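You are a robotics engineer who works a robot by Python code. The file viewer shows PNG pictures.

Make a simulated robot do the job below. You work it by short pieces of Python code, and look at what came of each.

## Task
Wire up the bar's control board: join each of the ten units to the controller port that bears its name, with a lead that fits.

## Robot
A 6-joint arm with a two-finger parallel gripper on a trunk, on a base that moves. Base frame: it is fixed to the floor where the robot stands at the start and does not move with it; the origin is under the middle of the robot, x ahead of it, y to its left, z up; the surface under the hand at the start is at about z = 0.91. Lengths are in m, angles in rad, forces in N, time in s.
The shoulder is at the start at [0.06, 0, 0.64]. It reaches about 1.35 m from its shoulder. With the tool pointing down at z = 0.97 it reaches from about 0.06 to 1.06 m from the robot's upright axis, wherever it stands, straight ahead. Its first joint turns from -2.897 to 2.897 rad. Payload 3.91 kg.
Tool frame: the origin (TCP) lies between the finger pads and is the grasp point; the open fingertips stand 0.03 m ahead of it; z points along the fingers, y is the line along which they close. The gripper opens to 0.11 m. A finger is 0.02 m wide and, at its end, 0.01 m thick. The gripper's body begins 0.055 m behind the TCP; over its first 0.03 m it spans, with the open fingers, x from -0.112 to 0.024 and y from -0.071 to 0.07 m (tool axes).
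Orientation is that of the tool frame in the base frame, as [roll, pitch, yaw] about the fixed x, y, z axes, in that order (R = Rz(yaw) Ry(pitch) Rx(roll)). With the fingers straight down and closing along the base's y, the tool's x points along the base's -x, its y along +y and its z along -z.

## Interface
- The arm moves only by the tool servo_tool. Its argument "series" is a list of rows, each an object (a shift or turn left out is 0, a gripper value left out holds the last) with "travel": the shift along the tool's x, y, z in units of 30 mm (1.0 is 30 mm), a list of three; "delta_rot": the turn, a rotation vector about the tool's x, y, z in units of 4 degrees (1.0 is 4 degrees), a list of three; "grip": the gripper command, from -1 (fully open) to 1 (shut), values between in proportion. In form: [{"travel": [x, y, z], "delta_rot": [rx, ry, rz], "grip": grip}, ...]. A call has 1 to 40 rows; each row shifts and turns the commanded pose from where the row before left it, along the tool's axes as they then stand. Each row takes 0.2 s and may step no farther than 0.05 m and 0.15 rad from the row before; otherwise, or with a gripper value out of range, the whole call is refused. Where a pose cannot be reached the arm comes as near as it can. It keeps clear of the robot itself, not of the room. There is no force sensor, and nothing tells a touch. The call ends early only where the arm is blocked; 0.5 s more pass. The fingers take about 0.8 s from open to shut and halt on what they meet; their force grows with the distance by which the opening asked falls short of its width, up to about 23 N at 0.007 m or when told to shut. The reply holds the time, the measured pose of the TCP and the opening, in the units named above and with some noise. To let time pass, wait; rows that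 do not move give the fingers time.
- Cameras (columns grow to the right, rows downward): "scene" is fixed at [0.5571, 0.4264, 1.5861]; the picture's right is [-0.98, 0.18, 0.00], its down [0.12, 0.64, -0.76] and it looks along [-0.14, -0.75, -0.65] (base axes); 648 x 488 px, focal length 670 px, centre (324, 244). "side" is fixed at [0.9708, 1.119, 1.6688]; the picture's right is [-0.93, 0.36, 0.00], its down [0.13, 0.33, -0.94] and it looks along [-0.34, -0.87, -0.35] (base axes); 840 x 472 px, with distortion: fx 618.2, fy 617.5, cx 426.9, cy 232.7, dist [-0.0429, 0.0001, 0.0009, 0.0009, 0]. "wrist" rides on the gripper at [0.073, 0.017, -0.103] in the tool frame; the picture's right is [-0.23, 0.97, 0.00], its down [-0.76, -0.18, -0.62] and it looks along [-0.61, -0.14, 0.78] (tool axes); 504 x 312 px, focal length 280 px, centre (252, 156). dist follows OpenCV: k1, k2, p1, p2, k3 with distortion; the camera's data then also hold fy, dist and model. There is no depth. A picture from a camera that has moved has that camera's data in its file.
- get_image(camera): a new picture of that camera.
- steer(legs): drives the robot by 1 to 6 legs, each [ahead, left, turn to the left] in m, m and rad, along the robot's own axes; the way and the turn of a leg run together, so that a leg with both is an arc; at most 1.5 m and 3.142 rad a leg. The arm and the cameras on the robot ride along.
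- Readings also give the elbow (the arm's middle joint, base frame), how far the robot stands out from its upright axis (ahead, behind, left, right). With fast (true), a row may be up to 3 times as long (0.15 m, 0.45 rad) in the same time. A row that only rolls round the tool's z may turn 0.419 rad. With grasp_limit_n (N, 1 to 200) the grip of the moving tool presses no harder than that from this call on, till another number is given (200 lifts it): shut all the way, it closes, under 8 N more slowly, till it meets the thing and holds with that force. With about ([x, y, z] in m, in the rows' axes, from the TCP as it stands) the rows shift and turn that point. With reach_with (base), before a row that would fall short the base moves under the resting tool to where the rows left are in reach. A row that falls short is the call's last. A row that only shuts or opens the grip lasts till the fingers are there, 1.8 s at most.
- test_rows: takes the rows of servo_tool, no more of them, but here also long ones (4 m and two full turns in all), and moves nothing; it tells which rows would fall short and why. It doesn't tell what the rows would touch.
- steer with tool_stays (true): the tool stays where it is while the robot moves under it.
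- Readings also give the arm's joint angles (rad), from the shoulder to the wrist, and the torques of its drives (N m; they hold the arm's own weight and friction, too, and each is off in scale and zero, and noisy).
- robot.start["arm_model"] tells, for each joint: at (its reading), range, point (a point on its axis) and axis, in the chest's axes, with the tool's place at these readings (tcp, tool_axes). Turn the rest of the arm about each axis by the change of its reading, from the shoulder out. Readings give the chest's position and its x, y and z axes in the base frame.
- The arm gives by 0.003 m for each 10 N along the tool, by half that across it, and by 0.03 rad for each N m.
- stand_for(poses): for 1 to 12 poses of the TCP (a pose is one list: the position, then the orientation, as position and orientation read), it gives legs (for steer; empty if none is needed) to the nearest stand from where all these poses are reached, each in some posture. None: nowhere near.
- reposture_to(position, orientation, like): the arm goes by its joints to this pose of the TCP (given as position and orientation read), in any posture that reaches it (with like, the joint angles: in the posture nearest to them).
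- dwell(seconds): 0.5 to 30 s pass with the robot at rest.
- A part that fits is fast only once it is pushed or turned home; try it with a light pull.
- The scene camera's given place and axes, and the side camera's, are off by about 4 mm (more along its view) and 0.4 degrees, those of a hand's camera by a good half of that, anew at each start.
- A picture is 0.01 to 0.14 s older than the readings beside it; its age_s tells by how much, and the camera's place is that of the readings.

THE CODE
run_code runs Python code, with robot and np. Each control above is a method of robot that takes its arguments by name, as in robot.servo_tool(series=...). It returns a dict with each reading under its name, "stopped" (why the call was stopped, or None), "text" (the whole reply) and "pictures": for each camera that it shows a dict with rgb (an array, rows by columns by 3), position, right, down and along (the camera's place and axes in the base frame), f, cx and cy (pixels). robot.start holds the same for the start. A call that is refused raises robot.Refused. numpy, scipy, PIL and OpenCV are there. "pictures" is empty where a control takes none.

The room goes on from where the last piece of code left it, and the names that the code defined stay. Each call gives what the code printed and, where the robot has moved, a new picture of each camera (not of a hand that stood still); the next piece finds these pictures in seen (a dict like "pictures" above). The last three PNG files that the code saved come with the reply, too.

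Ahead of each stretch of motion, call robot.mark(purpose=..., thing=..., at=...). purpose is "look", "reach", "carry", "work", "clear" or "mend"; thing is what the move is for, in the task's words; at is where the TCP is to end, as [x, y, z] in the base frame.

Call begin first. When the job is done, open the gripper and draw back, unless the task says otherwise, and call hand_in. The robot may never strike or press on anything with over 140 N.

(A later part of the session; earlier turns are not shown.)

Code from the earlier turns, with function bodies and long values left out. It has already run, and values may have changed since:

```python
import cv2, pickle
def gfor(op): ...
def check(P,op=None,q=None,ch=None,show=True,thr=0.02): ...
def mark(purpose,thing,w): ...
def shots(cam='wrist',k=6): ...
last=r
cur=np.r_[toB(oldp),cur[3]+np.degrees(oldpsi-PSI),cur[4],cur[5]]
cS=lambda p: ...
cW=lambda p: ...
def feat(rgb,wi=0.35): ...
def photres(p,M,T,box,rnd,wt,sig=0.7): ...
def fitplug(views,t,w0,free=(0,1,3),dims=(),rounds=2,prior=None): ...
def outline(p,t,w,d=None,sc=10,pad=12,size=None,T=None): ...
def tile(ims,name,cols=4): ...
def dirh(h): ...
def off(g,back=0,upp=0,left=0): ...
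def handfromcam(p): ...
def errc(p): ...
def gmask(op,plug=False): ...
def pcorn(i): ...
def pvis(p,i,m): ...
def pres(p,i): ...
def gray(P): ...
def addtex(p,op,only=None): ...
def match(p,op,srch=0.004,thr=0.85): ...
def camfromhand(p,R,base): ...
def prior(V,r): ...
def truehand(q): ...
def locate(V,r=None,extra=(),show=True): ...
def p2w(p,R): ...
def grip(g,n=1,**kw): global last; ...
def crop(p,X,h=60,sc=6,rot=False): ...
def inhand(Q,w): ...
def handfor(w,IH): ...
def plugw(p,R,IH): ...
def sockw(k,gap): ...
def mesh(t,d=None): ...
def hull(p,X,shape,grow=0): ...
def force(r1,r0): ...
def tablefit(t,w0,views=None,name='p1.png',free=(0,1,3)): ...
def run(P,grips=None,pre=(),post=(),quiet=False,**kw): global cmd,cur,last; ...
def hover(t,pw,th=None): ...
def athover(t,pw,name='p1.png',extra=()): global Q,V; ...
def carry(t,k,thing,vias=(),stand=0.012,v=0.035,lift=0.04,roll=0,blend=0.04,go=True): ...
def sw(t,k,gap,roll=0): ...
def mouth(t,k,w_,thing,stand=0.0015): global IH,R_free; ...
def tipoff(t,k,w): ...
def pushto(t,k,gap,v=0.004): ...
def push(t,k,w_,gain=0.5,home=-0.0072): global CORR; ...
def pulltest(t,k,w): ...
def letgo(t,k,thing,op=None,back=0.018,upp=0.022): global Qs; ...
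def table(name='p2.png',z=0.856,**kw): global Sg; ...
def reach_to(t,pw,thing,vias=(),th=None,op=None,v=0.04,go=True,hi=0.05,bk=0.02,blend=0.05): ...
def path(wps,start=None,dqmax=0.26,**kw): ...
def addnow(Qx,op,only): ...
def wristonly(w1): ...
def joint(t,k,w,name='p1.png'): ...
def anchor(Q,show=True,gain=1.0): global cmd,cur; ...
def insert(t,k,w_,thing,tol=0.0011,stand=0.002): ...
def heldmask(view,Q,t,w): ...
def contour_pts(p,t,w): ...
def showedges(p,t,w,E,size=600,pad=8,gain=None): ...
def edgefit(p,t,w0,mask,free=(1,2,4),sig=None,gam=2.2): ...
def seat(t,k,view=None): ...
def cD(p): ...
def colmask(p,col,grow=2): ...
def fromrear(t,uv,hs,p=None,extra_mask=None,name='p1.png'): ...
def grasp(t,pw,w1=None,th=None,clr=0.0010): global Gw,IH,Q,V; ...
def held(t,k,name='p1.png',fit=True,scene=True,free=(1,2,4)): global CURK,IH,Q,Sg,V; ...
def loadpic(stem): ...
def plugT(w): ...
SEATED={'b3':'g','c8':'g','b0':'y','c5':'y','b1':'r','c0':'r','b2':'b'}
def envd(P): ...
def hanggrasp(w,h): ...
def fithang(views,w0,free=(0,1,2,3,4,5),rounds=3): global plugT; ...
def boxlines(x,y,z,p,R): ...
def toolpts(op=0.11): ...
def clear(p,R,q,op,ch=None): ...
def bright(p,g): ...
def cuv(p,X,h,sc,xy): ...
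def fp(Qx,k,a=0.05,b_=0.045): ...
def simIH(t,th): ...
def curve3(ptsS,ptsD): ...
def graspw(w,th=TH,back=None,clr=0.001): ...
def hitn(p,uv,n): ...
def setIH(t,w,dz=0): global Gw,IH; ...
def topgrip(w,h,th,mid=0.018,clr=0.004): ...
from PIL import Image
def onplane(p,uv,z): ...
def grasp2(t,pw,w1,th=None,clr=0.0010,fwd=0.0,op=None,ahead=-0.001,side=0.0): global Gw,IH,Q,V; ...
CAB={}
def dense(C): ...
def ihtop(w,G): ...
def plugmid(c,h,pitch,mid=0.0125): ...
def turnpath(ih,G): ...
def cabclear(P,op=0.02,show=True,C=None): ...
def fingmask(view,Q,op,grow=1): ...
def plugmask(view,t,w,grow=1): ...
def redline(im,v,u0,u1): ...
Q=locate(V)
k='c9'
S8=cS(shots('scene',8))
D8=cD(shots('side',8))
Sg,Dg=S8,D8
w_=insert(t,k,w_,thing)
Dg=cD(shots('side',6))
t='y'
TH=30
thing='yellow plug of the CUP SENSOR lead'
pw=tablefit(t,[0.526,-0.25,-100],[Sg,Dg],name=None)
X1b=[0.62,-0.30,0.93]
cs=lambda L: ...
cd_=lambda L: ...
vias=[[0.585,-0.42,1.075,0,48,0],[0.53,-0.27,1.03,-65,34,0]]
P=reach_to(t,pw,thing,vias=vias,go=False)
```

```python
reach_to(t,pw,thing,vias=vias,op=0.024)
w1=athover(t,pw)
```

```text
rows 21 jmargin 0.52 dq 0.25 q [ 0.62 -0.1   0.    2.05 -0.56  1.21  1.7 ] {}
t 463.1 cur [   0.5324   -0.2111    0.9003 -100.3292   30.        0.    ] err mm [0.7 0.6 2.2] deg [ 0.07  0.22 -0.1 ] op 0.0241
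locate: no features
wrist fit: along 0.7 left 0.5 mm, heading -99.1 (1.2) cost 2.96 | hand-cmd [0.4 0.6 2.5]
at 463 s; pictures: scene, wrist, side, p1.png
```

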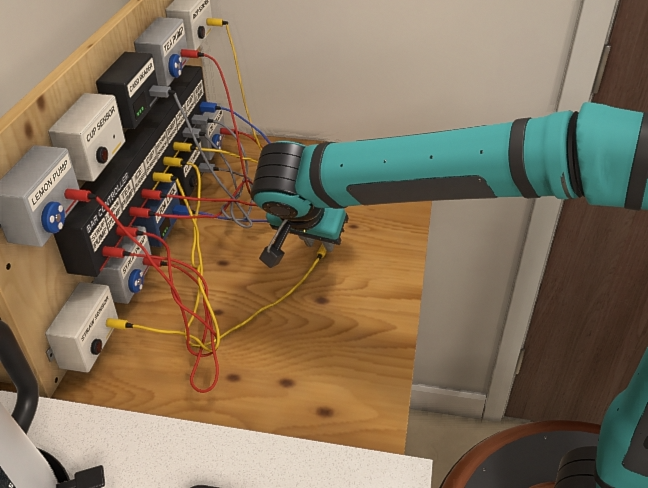

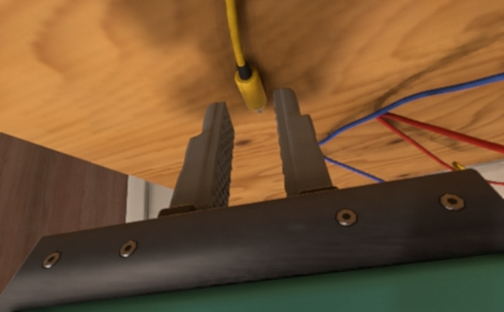

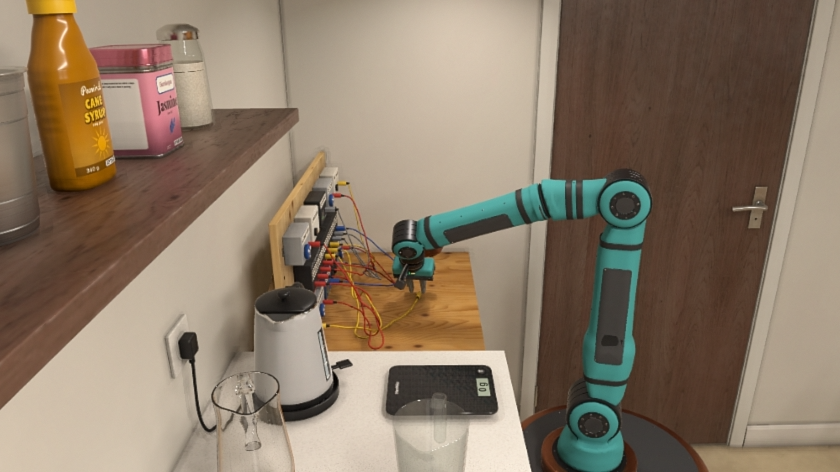

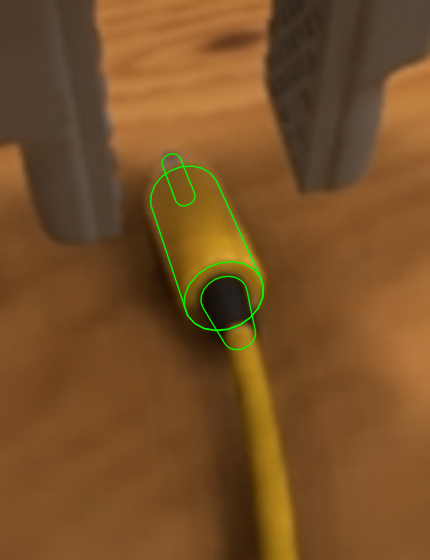

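```python
grasp(t,pw,w1);k='t1';thing='CUP SENSOR lead'
vias=[[0.535,-0.205,1.07,-80,TH,0],[0.61,-0.13,1.145,-8,TH,0]]
P=carry(t,k,thing,vias=vias,lift=0.04,stand=0.016,go=False,blend=0.06);cabclear(P)
carry(t,k,thing,vias=vias,lift=0.04,stand=0.016,blend=0.06)
w_=held(t,k)
Image.fromarray(fp(Q,k)).save('p2.png')
```

```text
height corr -0.1 mm
rows 5 jmargin 0.49 dq 0.02 q [ 0.64 -0.09  0.    2.07 -0.57  1.17  1.69] {}
t 464.9 cur [  0.5312  -0.219    0.8821 -99.4717  30.       0.    ] err mm [ 0.8 -0.2 -0.4] deg [ 0.29 -0.18 -0.07] op 0.0118
locate: no features
in hand [-0.012   0.0006  0.0355] opening 0.0118
rows 21 jmargin 0.51 dq 0.14 q [ 0.6   0.    0.    1.49  0.12  1.15 -0.25] {}
{}
rows 21 jmargin 0.51 dq 0.14 q [ 0.6   0.    0.    1.49  0.12  1.15 -0.25] {}
t 469.8 cur [ 0.7318 -0.1134  1.145  -0.     29.7     0.    ] err mm [ 0.5 -0.4 -0.2] deg [ 0.13 -0.15 -0.36] op 0.0118
locate: 21 feats, med 0.09 px, shift from readings [-0.6 -0.2 -0.4] [-0.06 -0.01 -0.03]
shading fit [ 0.    0.06  0.5   0.   -0.29  0.  ] cost 2.57
edge fit    [ 0.   -0.01  0.72  0.    0.55  0.  ] {'front': 7, 'rear': 5, 'rel': 16} 0.27
edge fit    [0.   0.06 1.1  0.   0.11 0.  ] {'front': 7, 'rear': 14, 'rel': 16} 0.53
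gap of body 28.0 mm; tip off socket l,z [-0.97  0.29] yaw,pitch,roll [-0.34  0.32  0.15] | hand-cmd [-0.1 -0.9 -0.4]
at 470 s; pictures: scene, wrist, side, p1.png, p2.png
```

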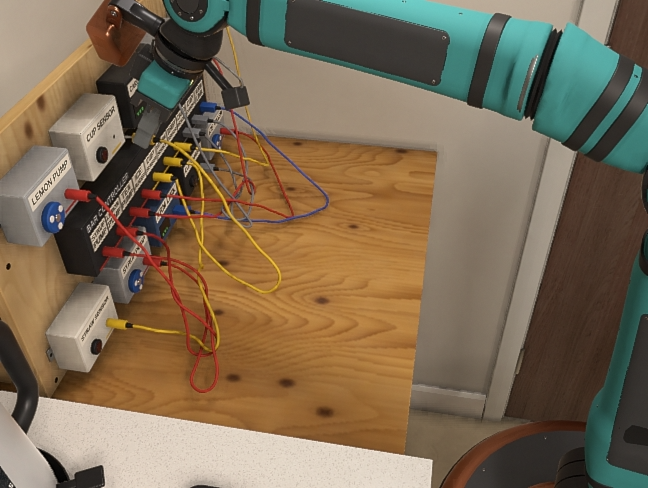

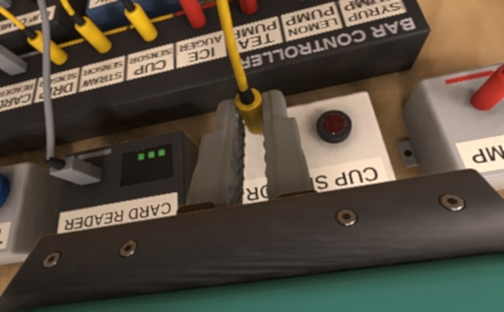

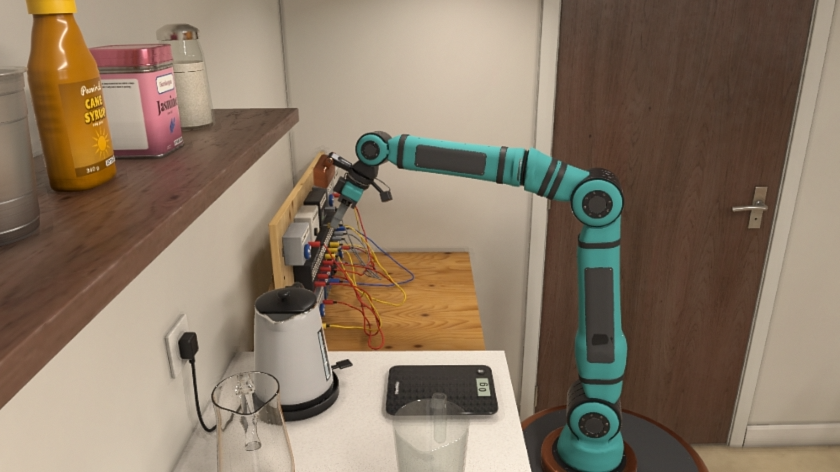

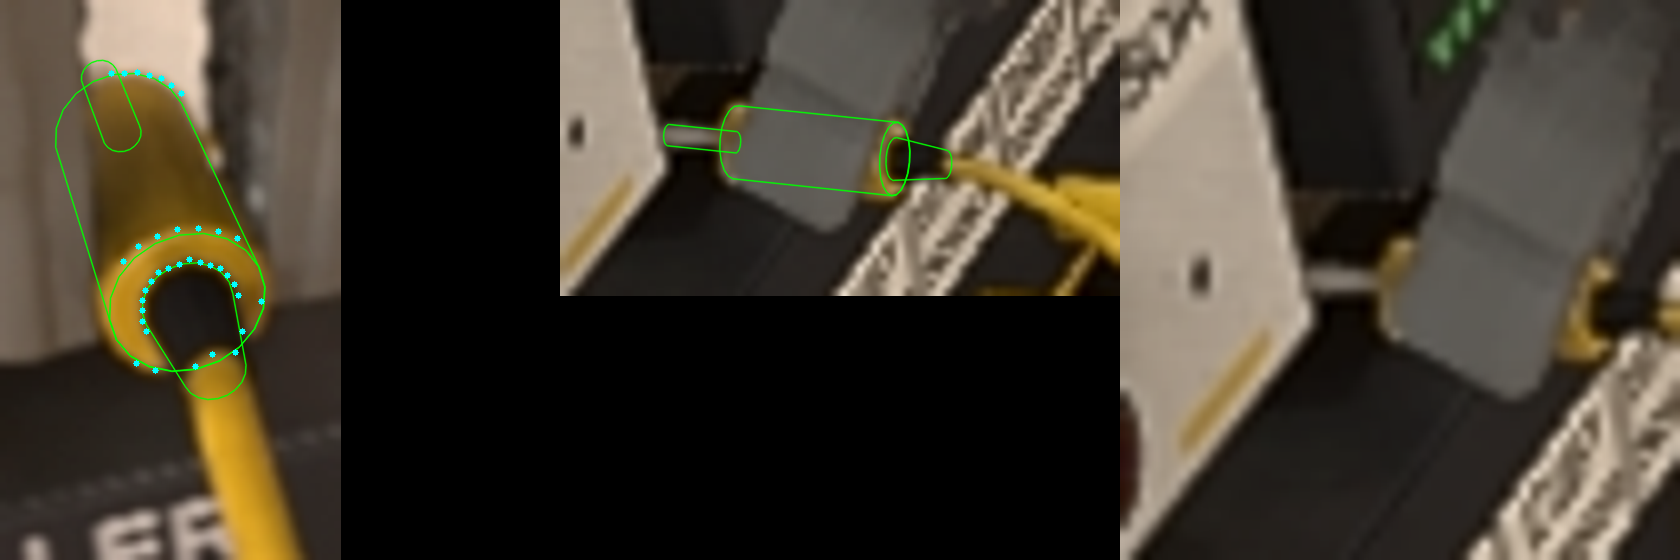

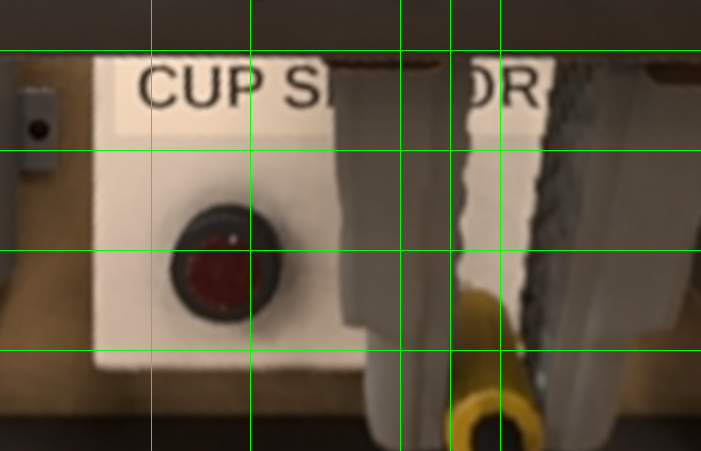

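```python
w_[2]-=0.0001;w_[4]-=0.1
w_=insert(t,k,w_,thing)
```

```text
rows 5 jmargin 0.86 dq 0.01 q [ 0.59  0.03  0.    1.46  0.12  1.15 -0.25] {}
t 471.3 cur [ 0.7458 -0.1134  1.1446 -0.     29.687  -0.    ] err mm [ 0.4 -0.3 -0.2] deg [ 0.23 -0.11  0.21] op 0.0118
locate: 15 feats, med 0.07 px, shift from readings [-0.4 -0.1 -1.1] [-0.02 -0.01 -0.03]
gap of body 13.6 mm; tip off socket l,z [ 0.08 -0.41] yaw,pitch,roll [0.18 0.18 0.21] | hand-cmd [ 0.3 -0.1 -0.5]
  pushed to 0.0055000000000000005 force [ 1.9 -1.5 -0.4]
locate: 15 feats, med 0.13 px, shift from readings [-0.8 -0.  -0.6] [ 0.1  -0.03 -0.14]
gap of body 6.6 mm; tip off socket l,z [ 0.46 -0.19] yaw,pitch,roll [ 0.35 -0.24 -0.1 ] | hand-cmd [-1.   0.3 -0.2]
  pushed to -0.0072 force [24.7 -0.8  5.3]
locate: 13 feats, med 0.08 px, shift from readings [-0.8 -1.4 -1.2] [0.   0.2  0.09]
gap of body 0.1 mm; tip off socket l,z [ 0.18 -0.07] yaw,pitch,roll [ 0.37 -1.14  0.14] | hand-cmd [-6.8 -0.1  0.5]
at 474 s; pictures: scene, wrist, side, p1.png
```

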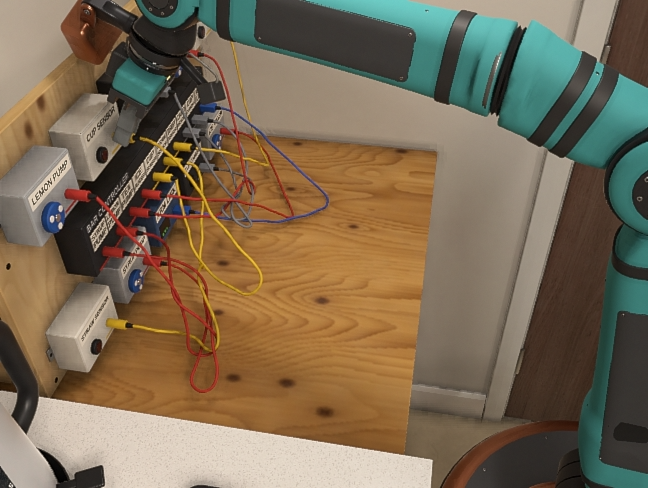

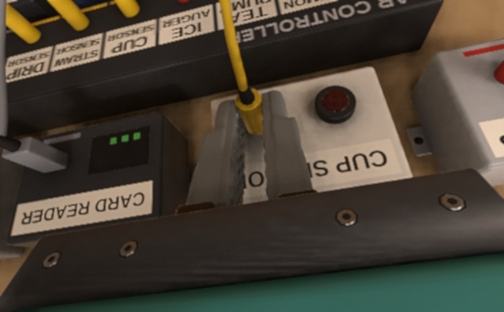

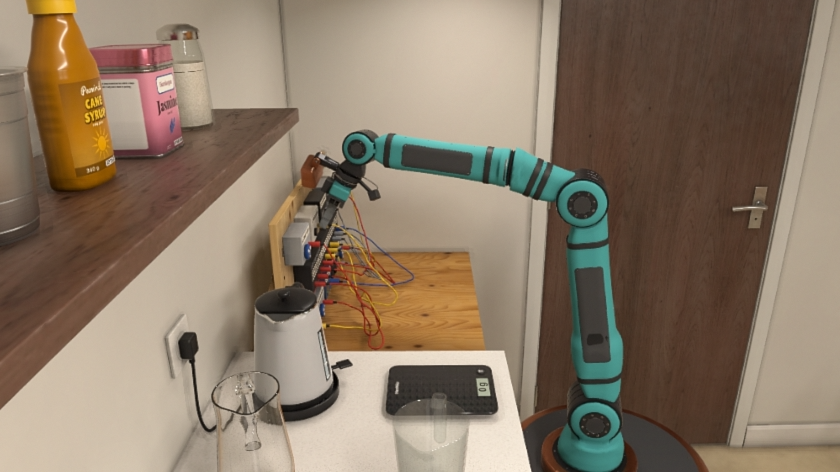

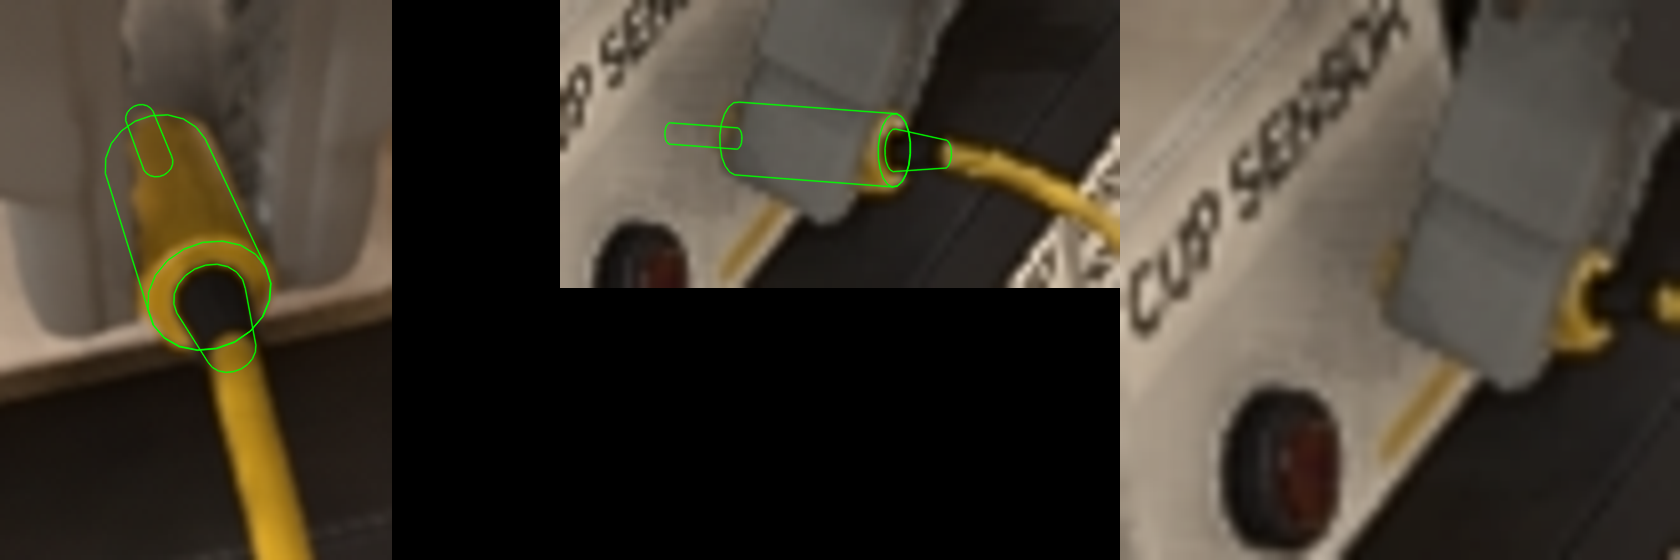

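```python
if pulltest(t,k,w_):
    E=np.array([0.50,-0.22,1.21,0,31,0]);P=path([off(cur,0.035,0.03),E],v=0.035,blend=0.03);res=check(P,op=0.022,thr=0.003)
    g=[gfor(0.022) if w[0]>0.70 else -1.0 for w in P];cabclear(P[4:],op=0.11)
    mark('clear',thing,E);run(P,grips=g,pre=[{'grip':gfor(0.022)}]);SEATED[k]=t;CURK=None
print(len(SEATED))
S8=cS(shots('scene',12));D8=cD(shots('side',10));V=shots('wrist',8);Q=locate(V)
ims=[]
for kk in ['t0','t1','t2','t3','t4']+['c%d'%i for i in range(10)]+['b0','b1','b2','b3','b4']:
    a=outline(S8,SEATED[kk],sockw(kk,0),size=330,pad=5).copy();cv2.putText(a,kk,(4,18),0,0.6,(0,255,255),2);ims.append(a)
tile(ims,'p1.png',5)
Image.fromarray(np.clip(Q['rgb'],0,255).astype('u1')[::-1,::-1]).resize((1764,1092),Image.LANCZOS).save('p2.png')
Image.fromarray(np.clip(S8['rgb'][:420,:440],0,255).astype('u1')).resize((1320,1260),Image.LANCZOS).save('p3.png')
```

```text
pull: force [-3.2  0.4 -2. ]
locate: 13 feats, med 0.10 px, shift from readings [ 0.5 -0.6  0. ] [ 0.09  0.02 -0.08]
gap of body -0.2 mm; tip off socket l,z [ 0.34 -0.19] yaw,pitch,roll [ 0.28 -0.11 -0.04] | hand-cmd [ 1.9  0.2 -0.1]
  came out by -0.33 mm
rows 11 jmargin 0.67 dq 0.06 q [ 0.99 -0.26  0.    1.62  0.31  1.34 -0.62] {}
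{}
t 478.4 cur [ 0.5  -0.22  1.21  0.   31.    0.  ] err mm [ 0.8 -0.7  1.3] deg [0.13 0.46 0.33] op 0.11
20
locate: 54 feats, med 0.20 px, shift from readings [-0.2  0.1 -0.6] [-0.16  0.03 -0.04]
at 478 s; pictures: scene, wrist, side, p1.png, p2.png, p3.png
```

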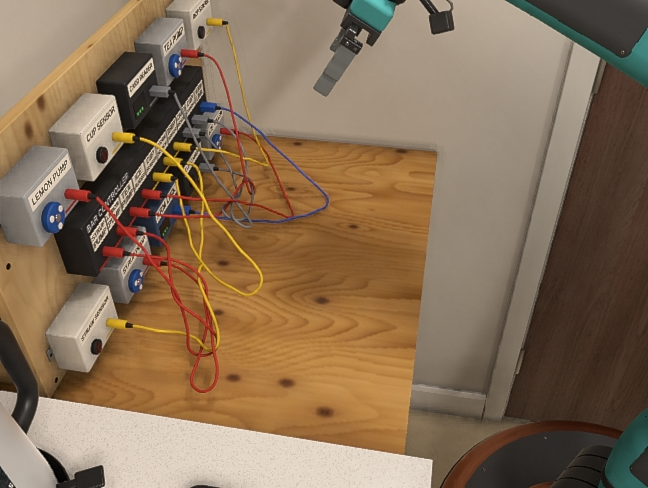

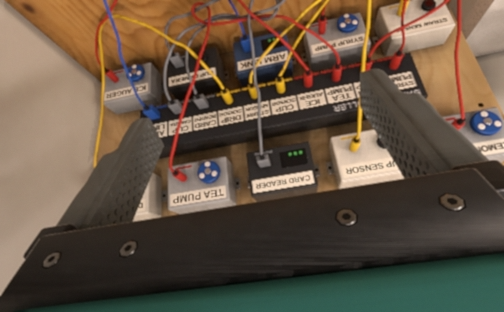

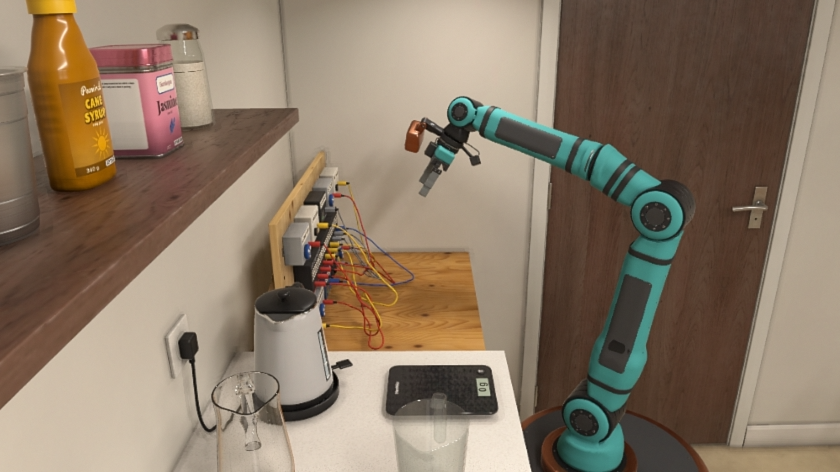

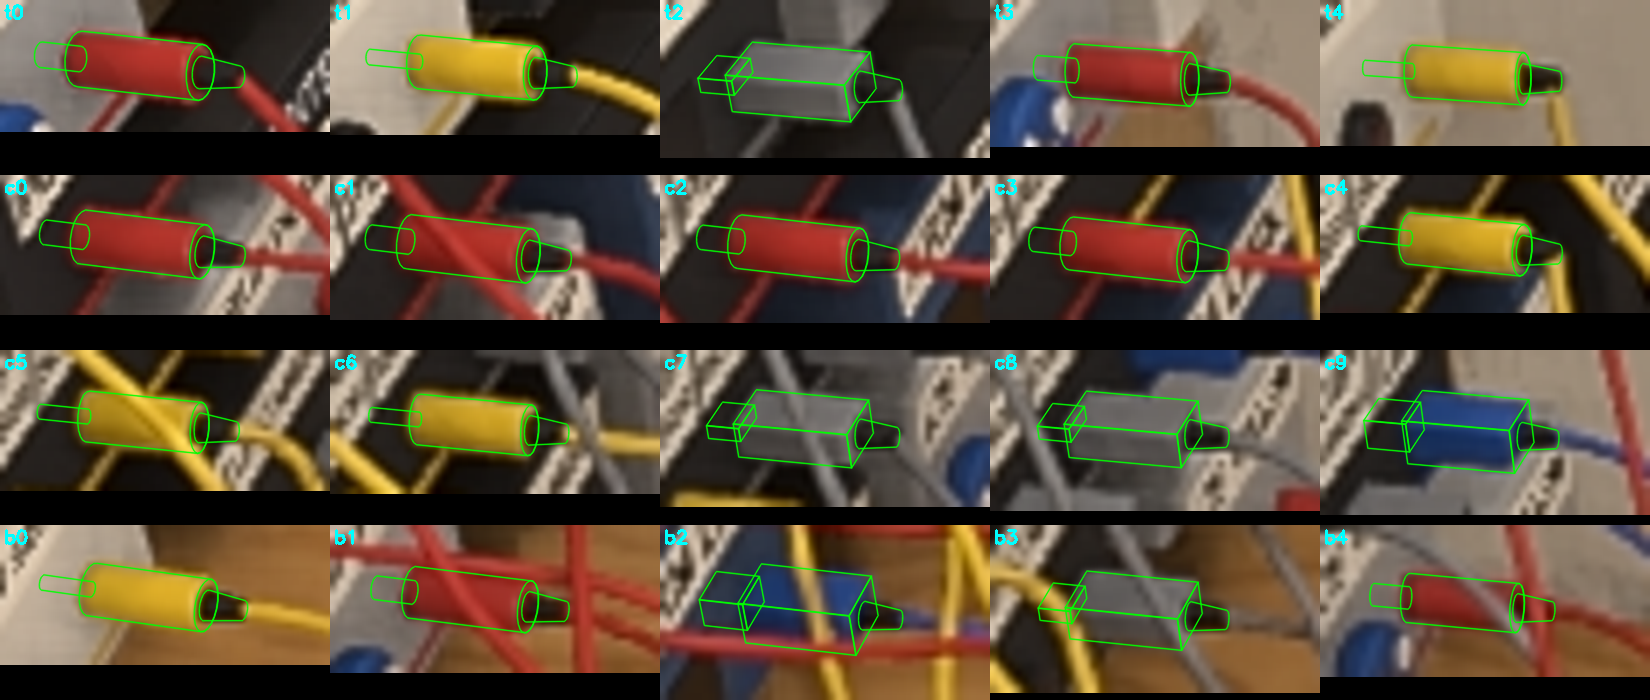

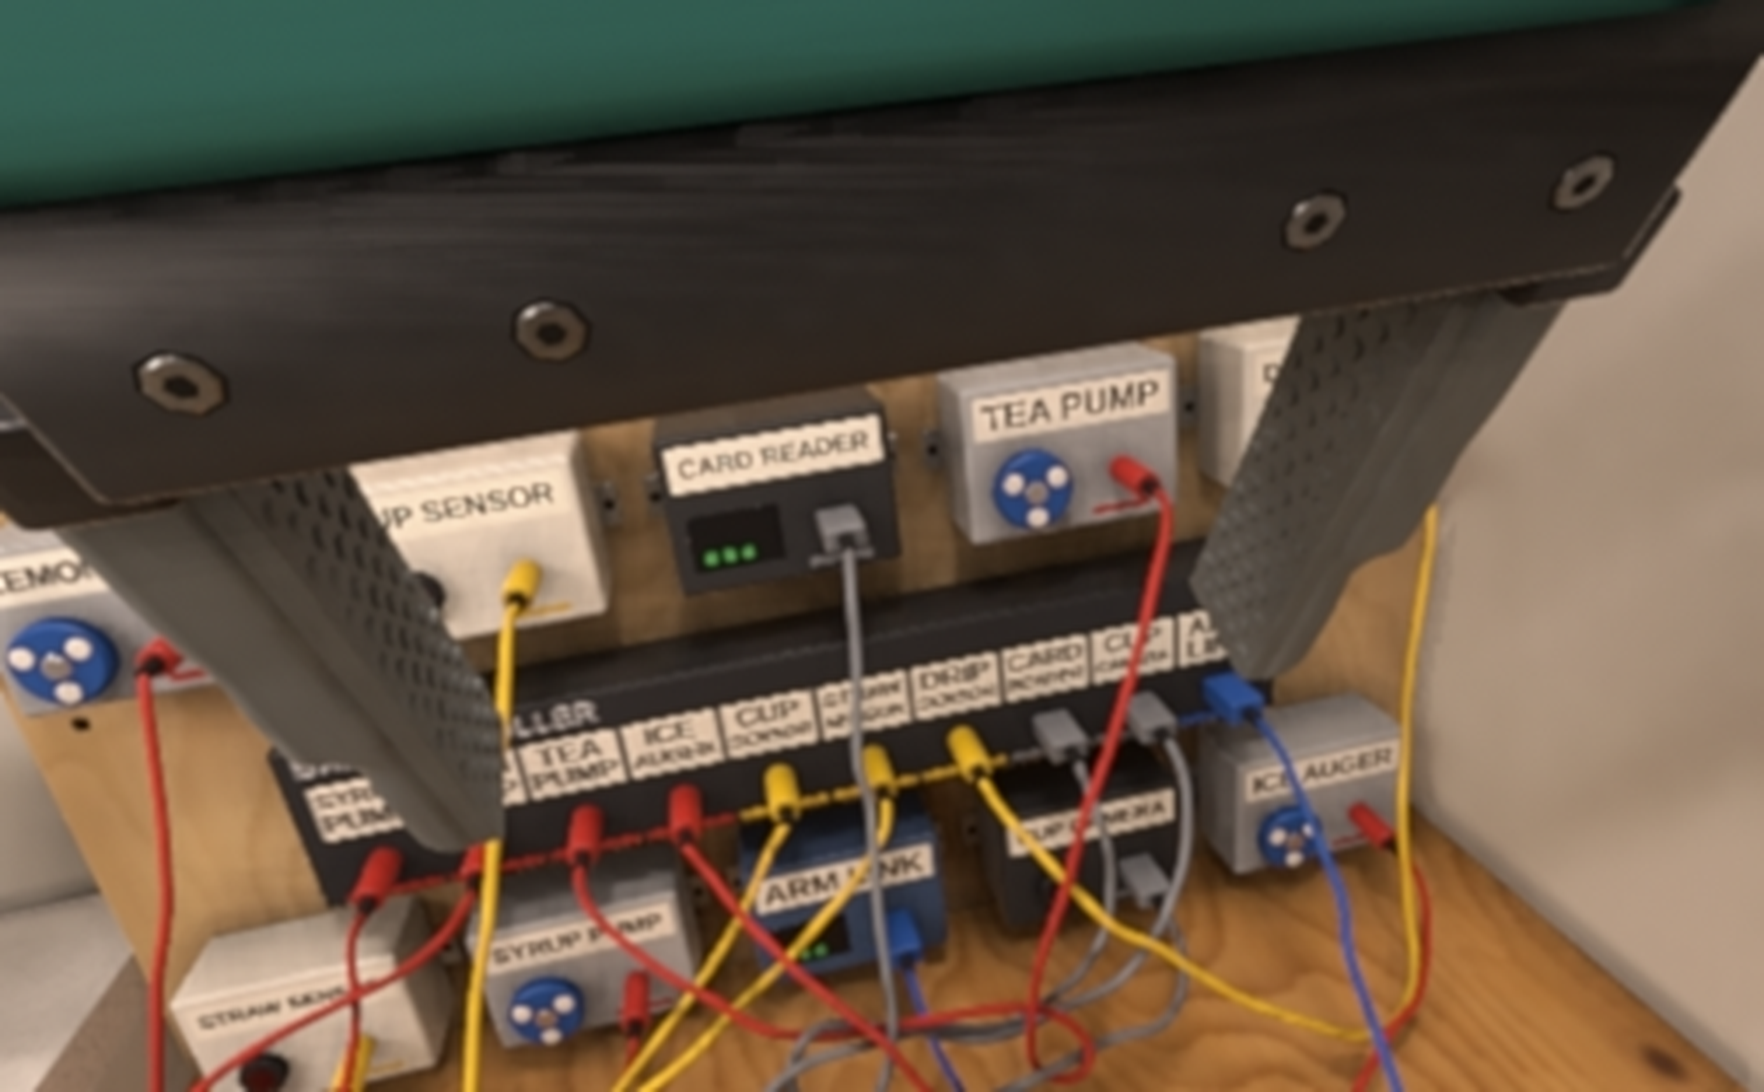

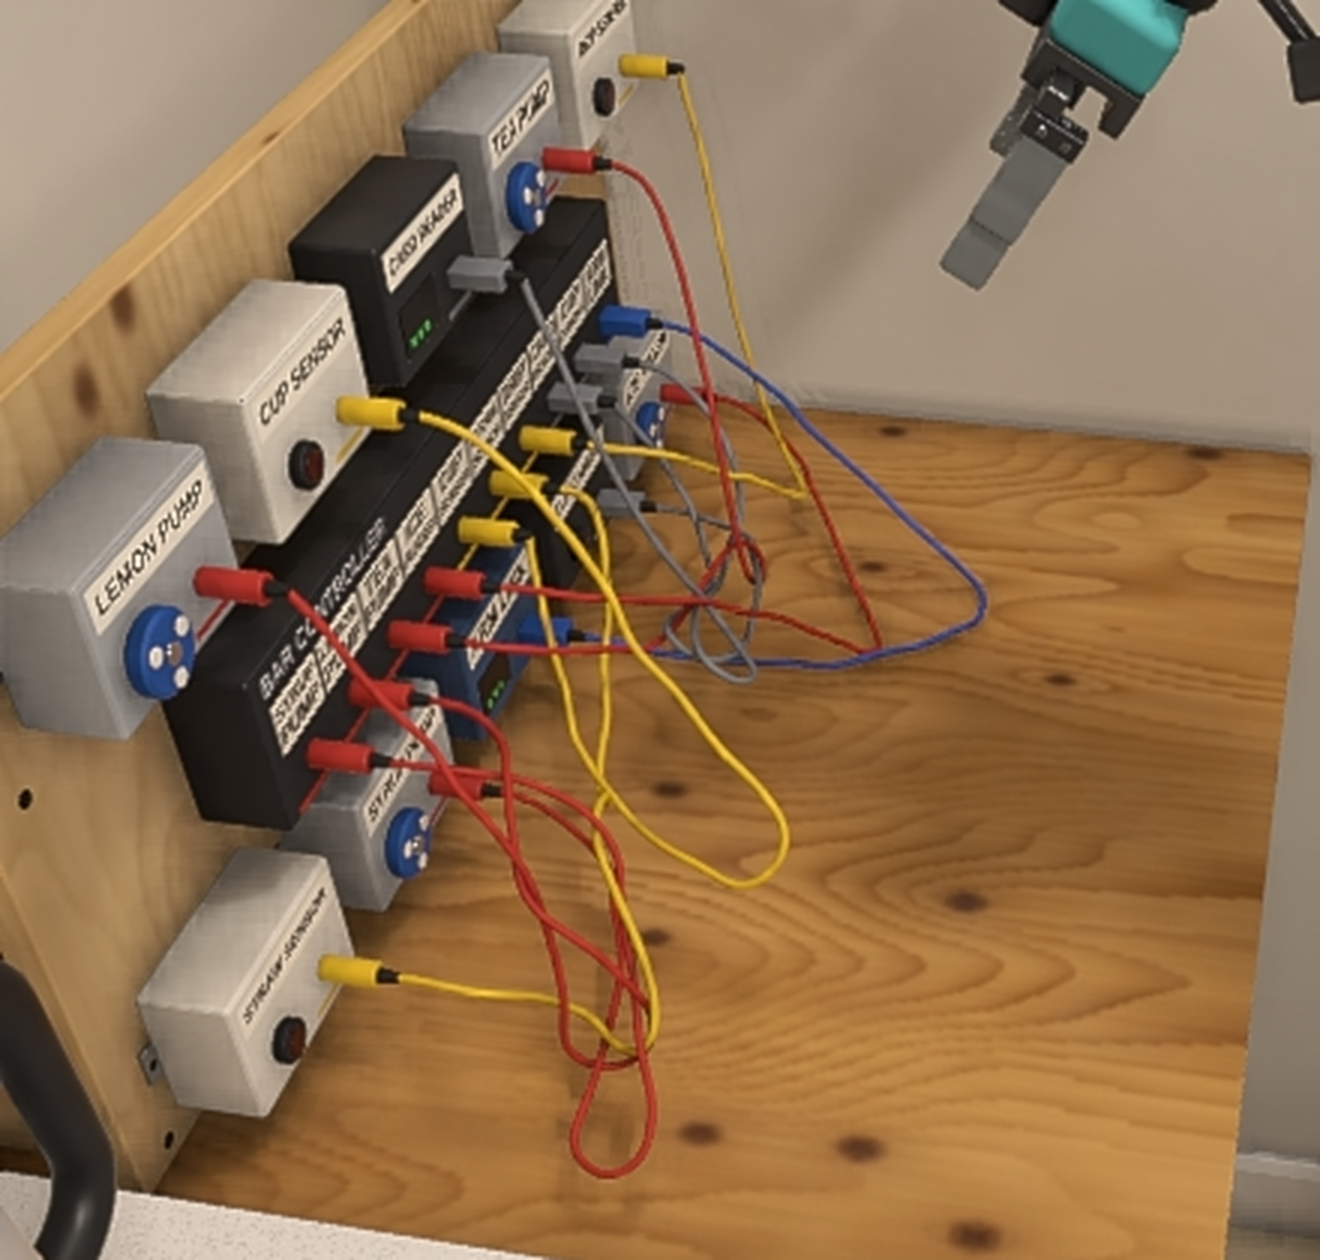

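```python
st=robot.start['pictures'];print(st.keys())
now={c:robot.get_image(camera=c)['pictures'][c]['rgb'] for c in('scene','side')}
Image.fromarray(np.vstack([st['side']['rgb'],now['side']])).save('p1.png')
Image.fromarray(np.hstack([st['scene']['rgb'],now['scene']])).save('p2.png')
print(last['opening'],cur)
```

```text
dict_keys(['scene', 'wrist', 'side'])
0.11 [ 0.5  -0.22  1.21  0.   31.    0.  ]
at 478 s; pictures: p1.png, p2.png
```

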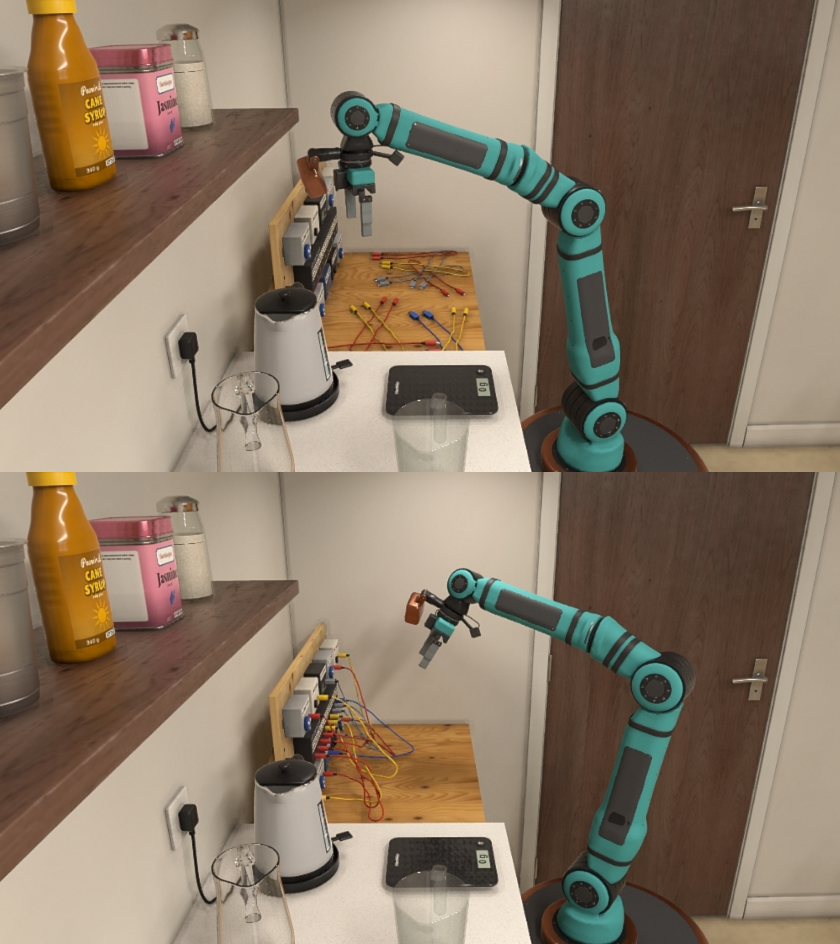

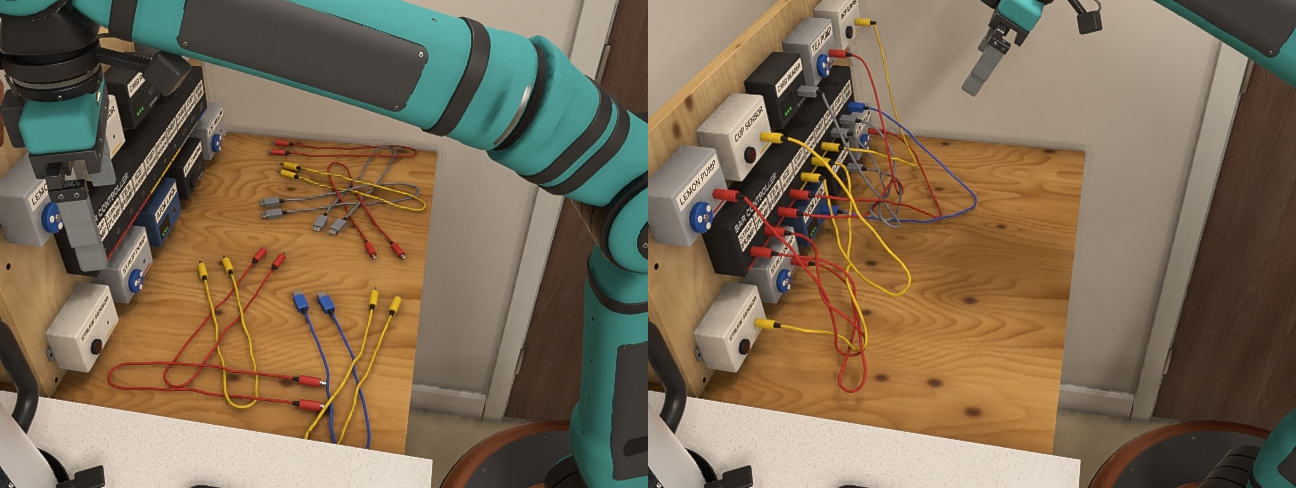

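Request:
hand_in()

```text
Handed in.
```

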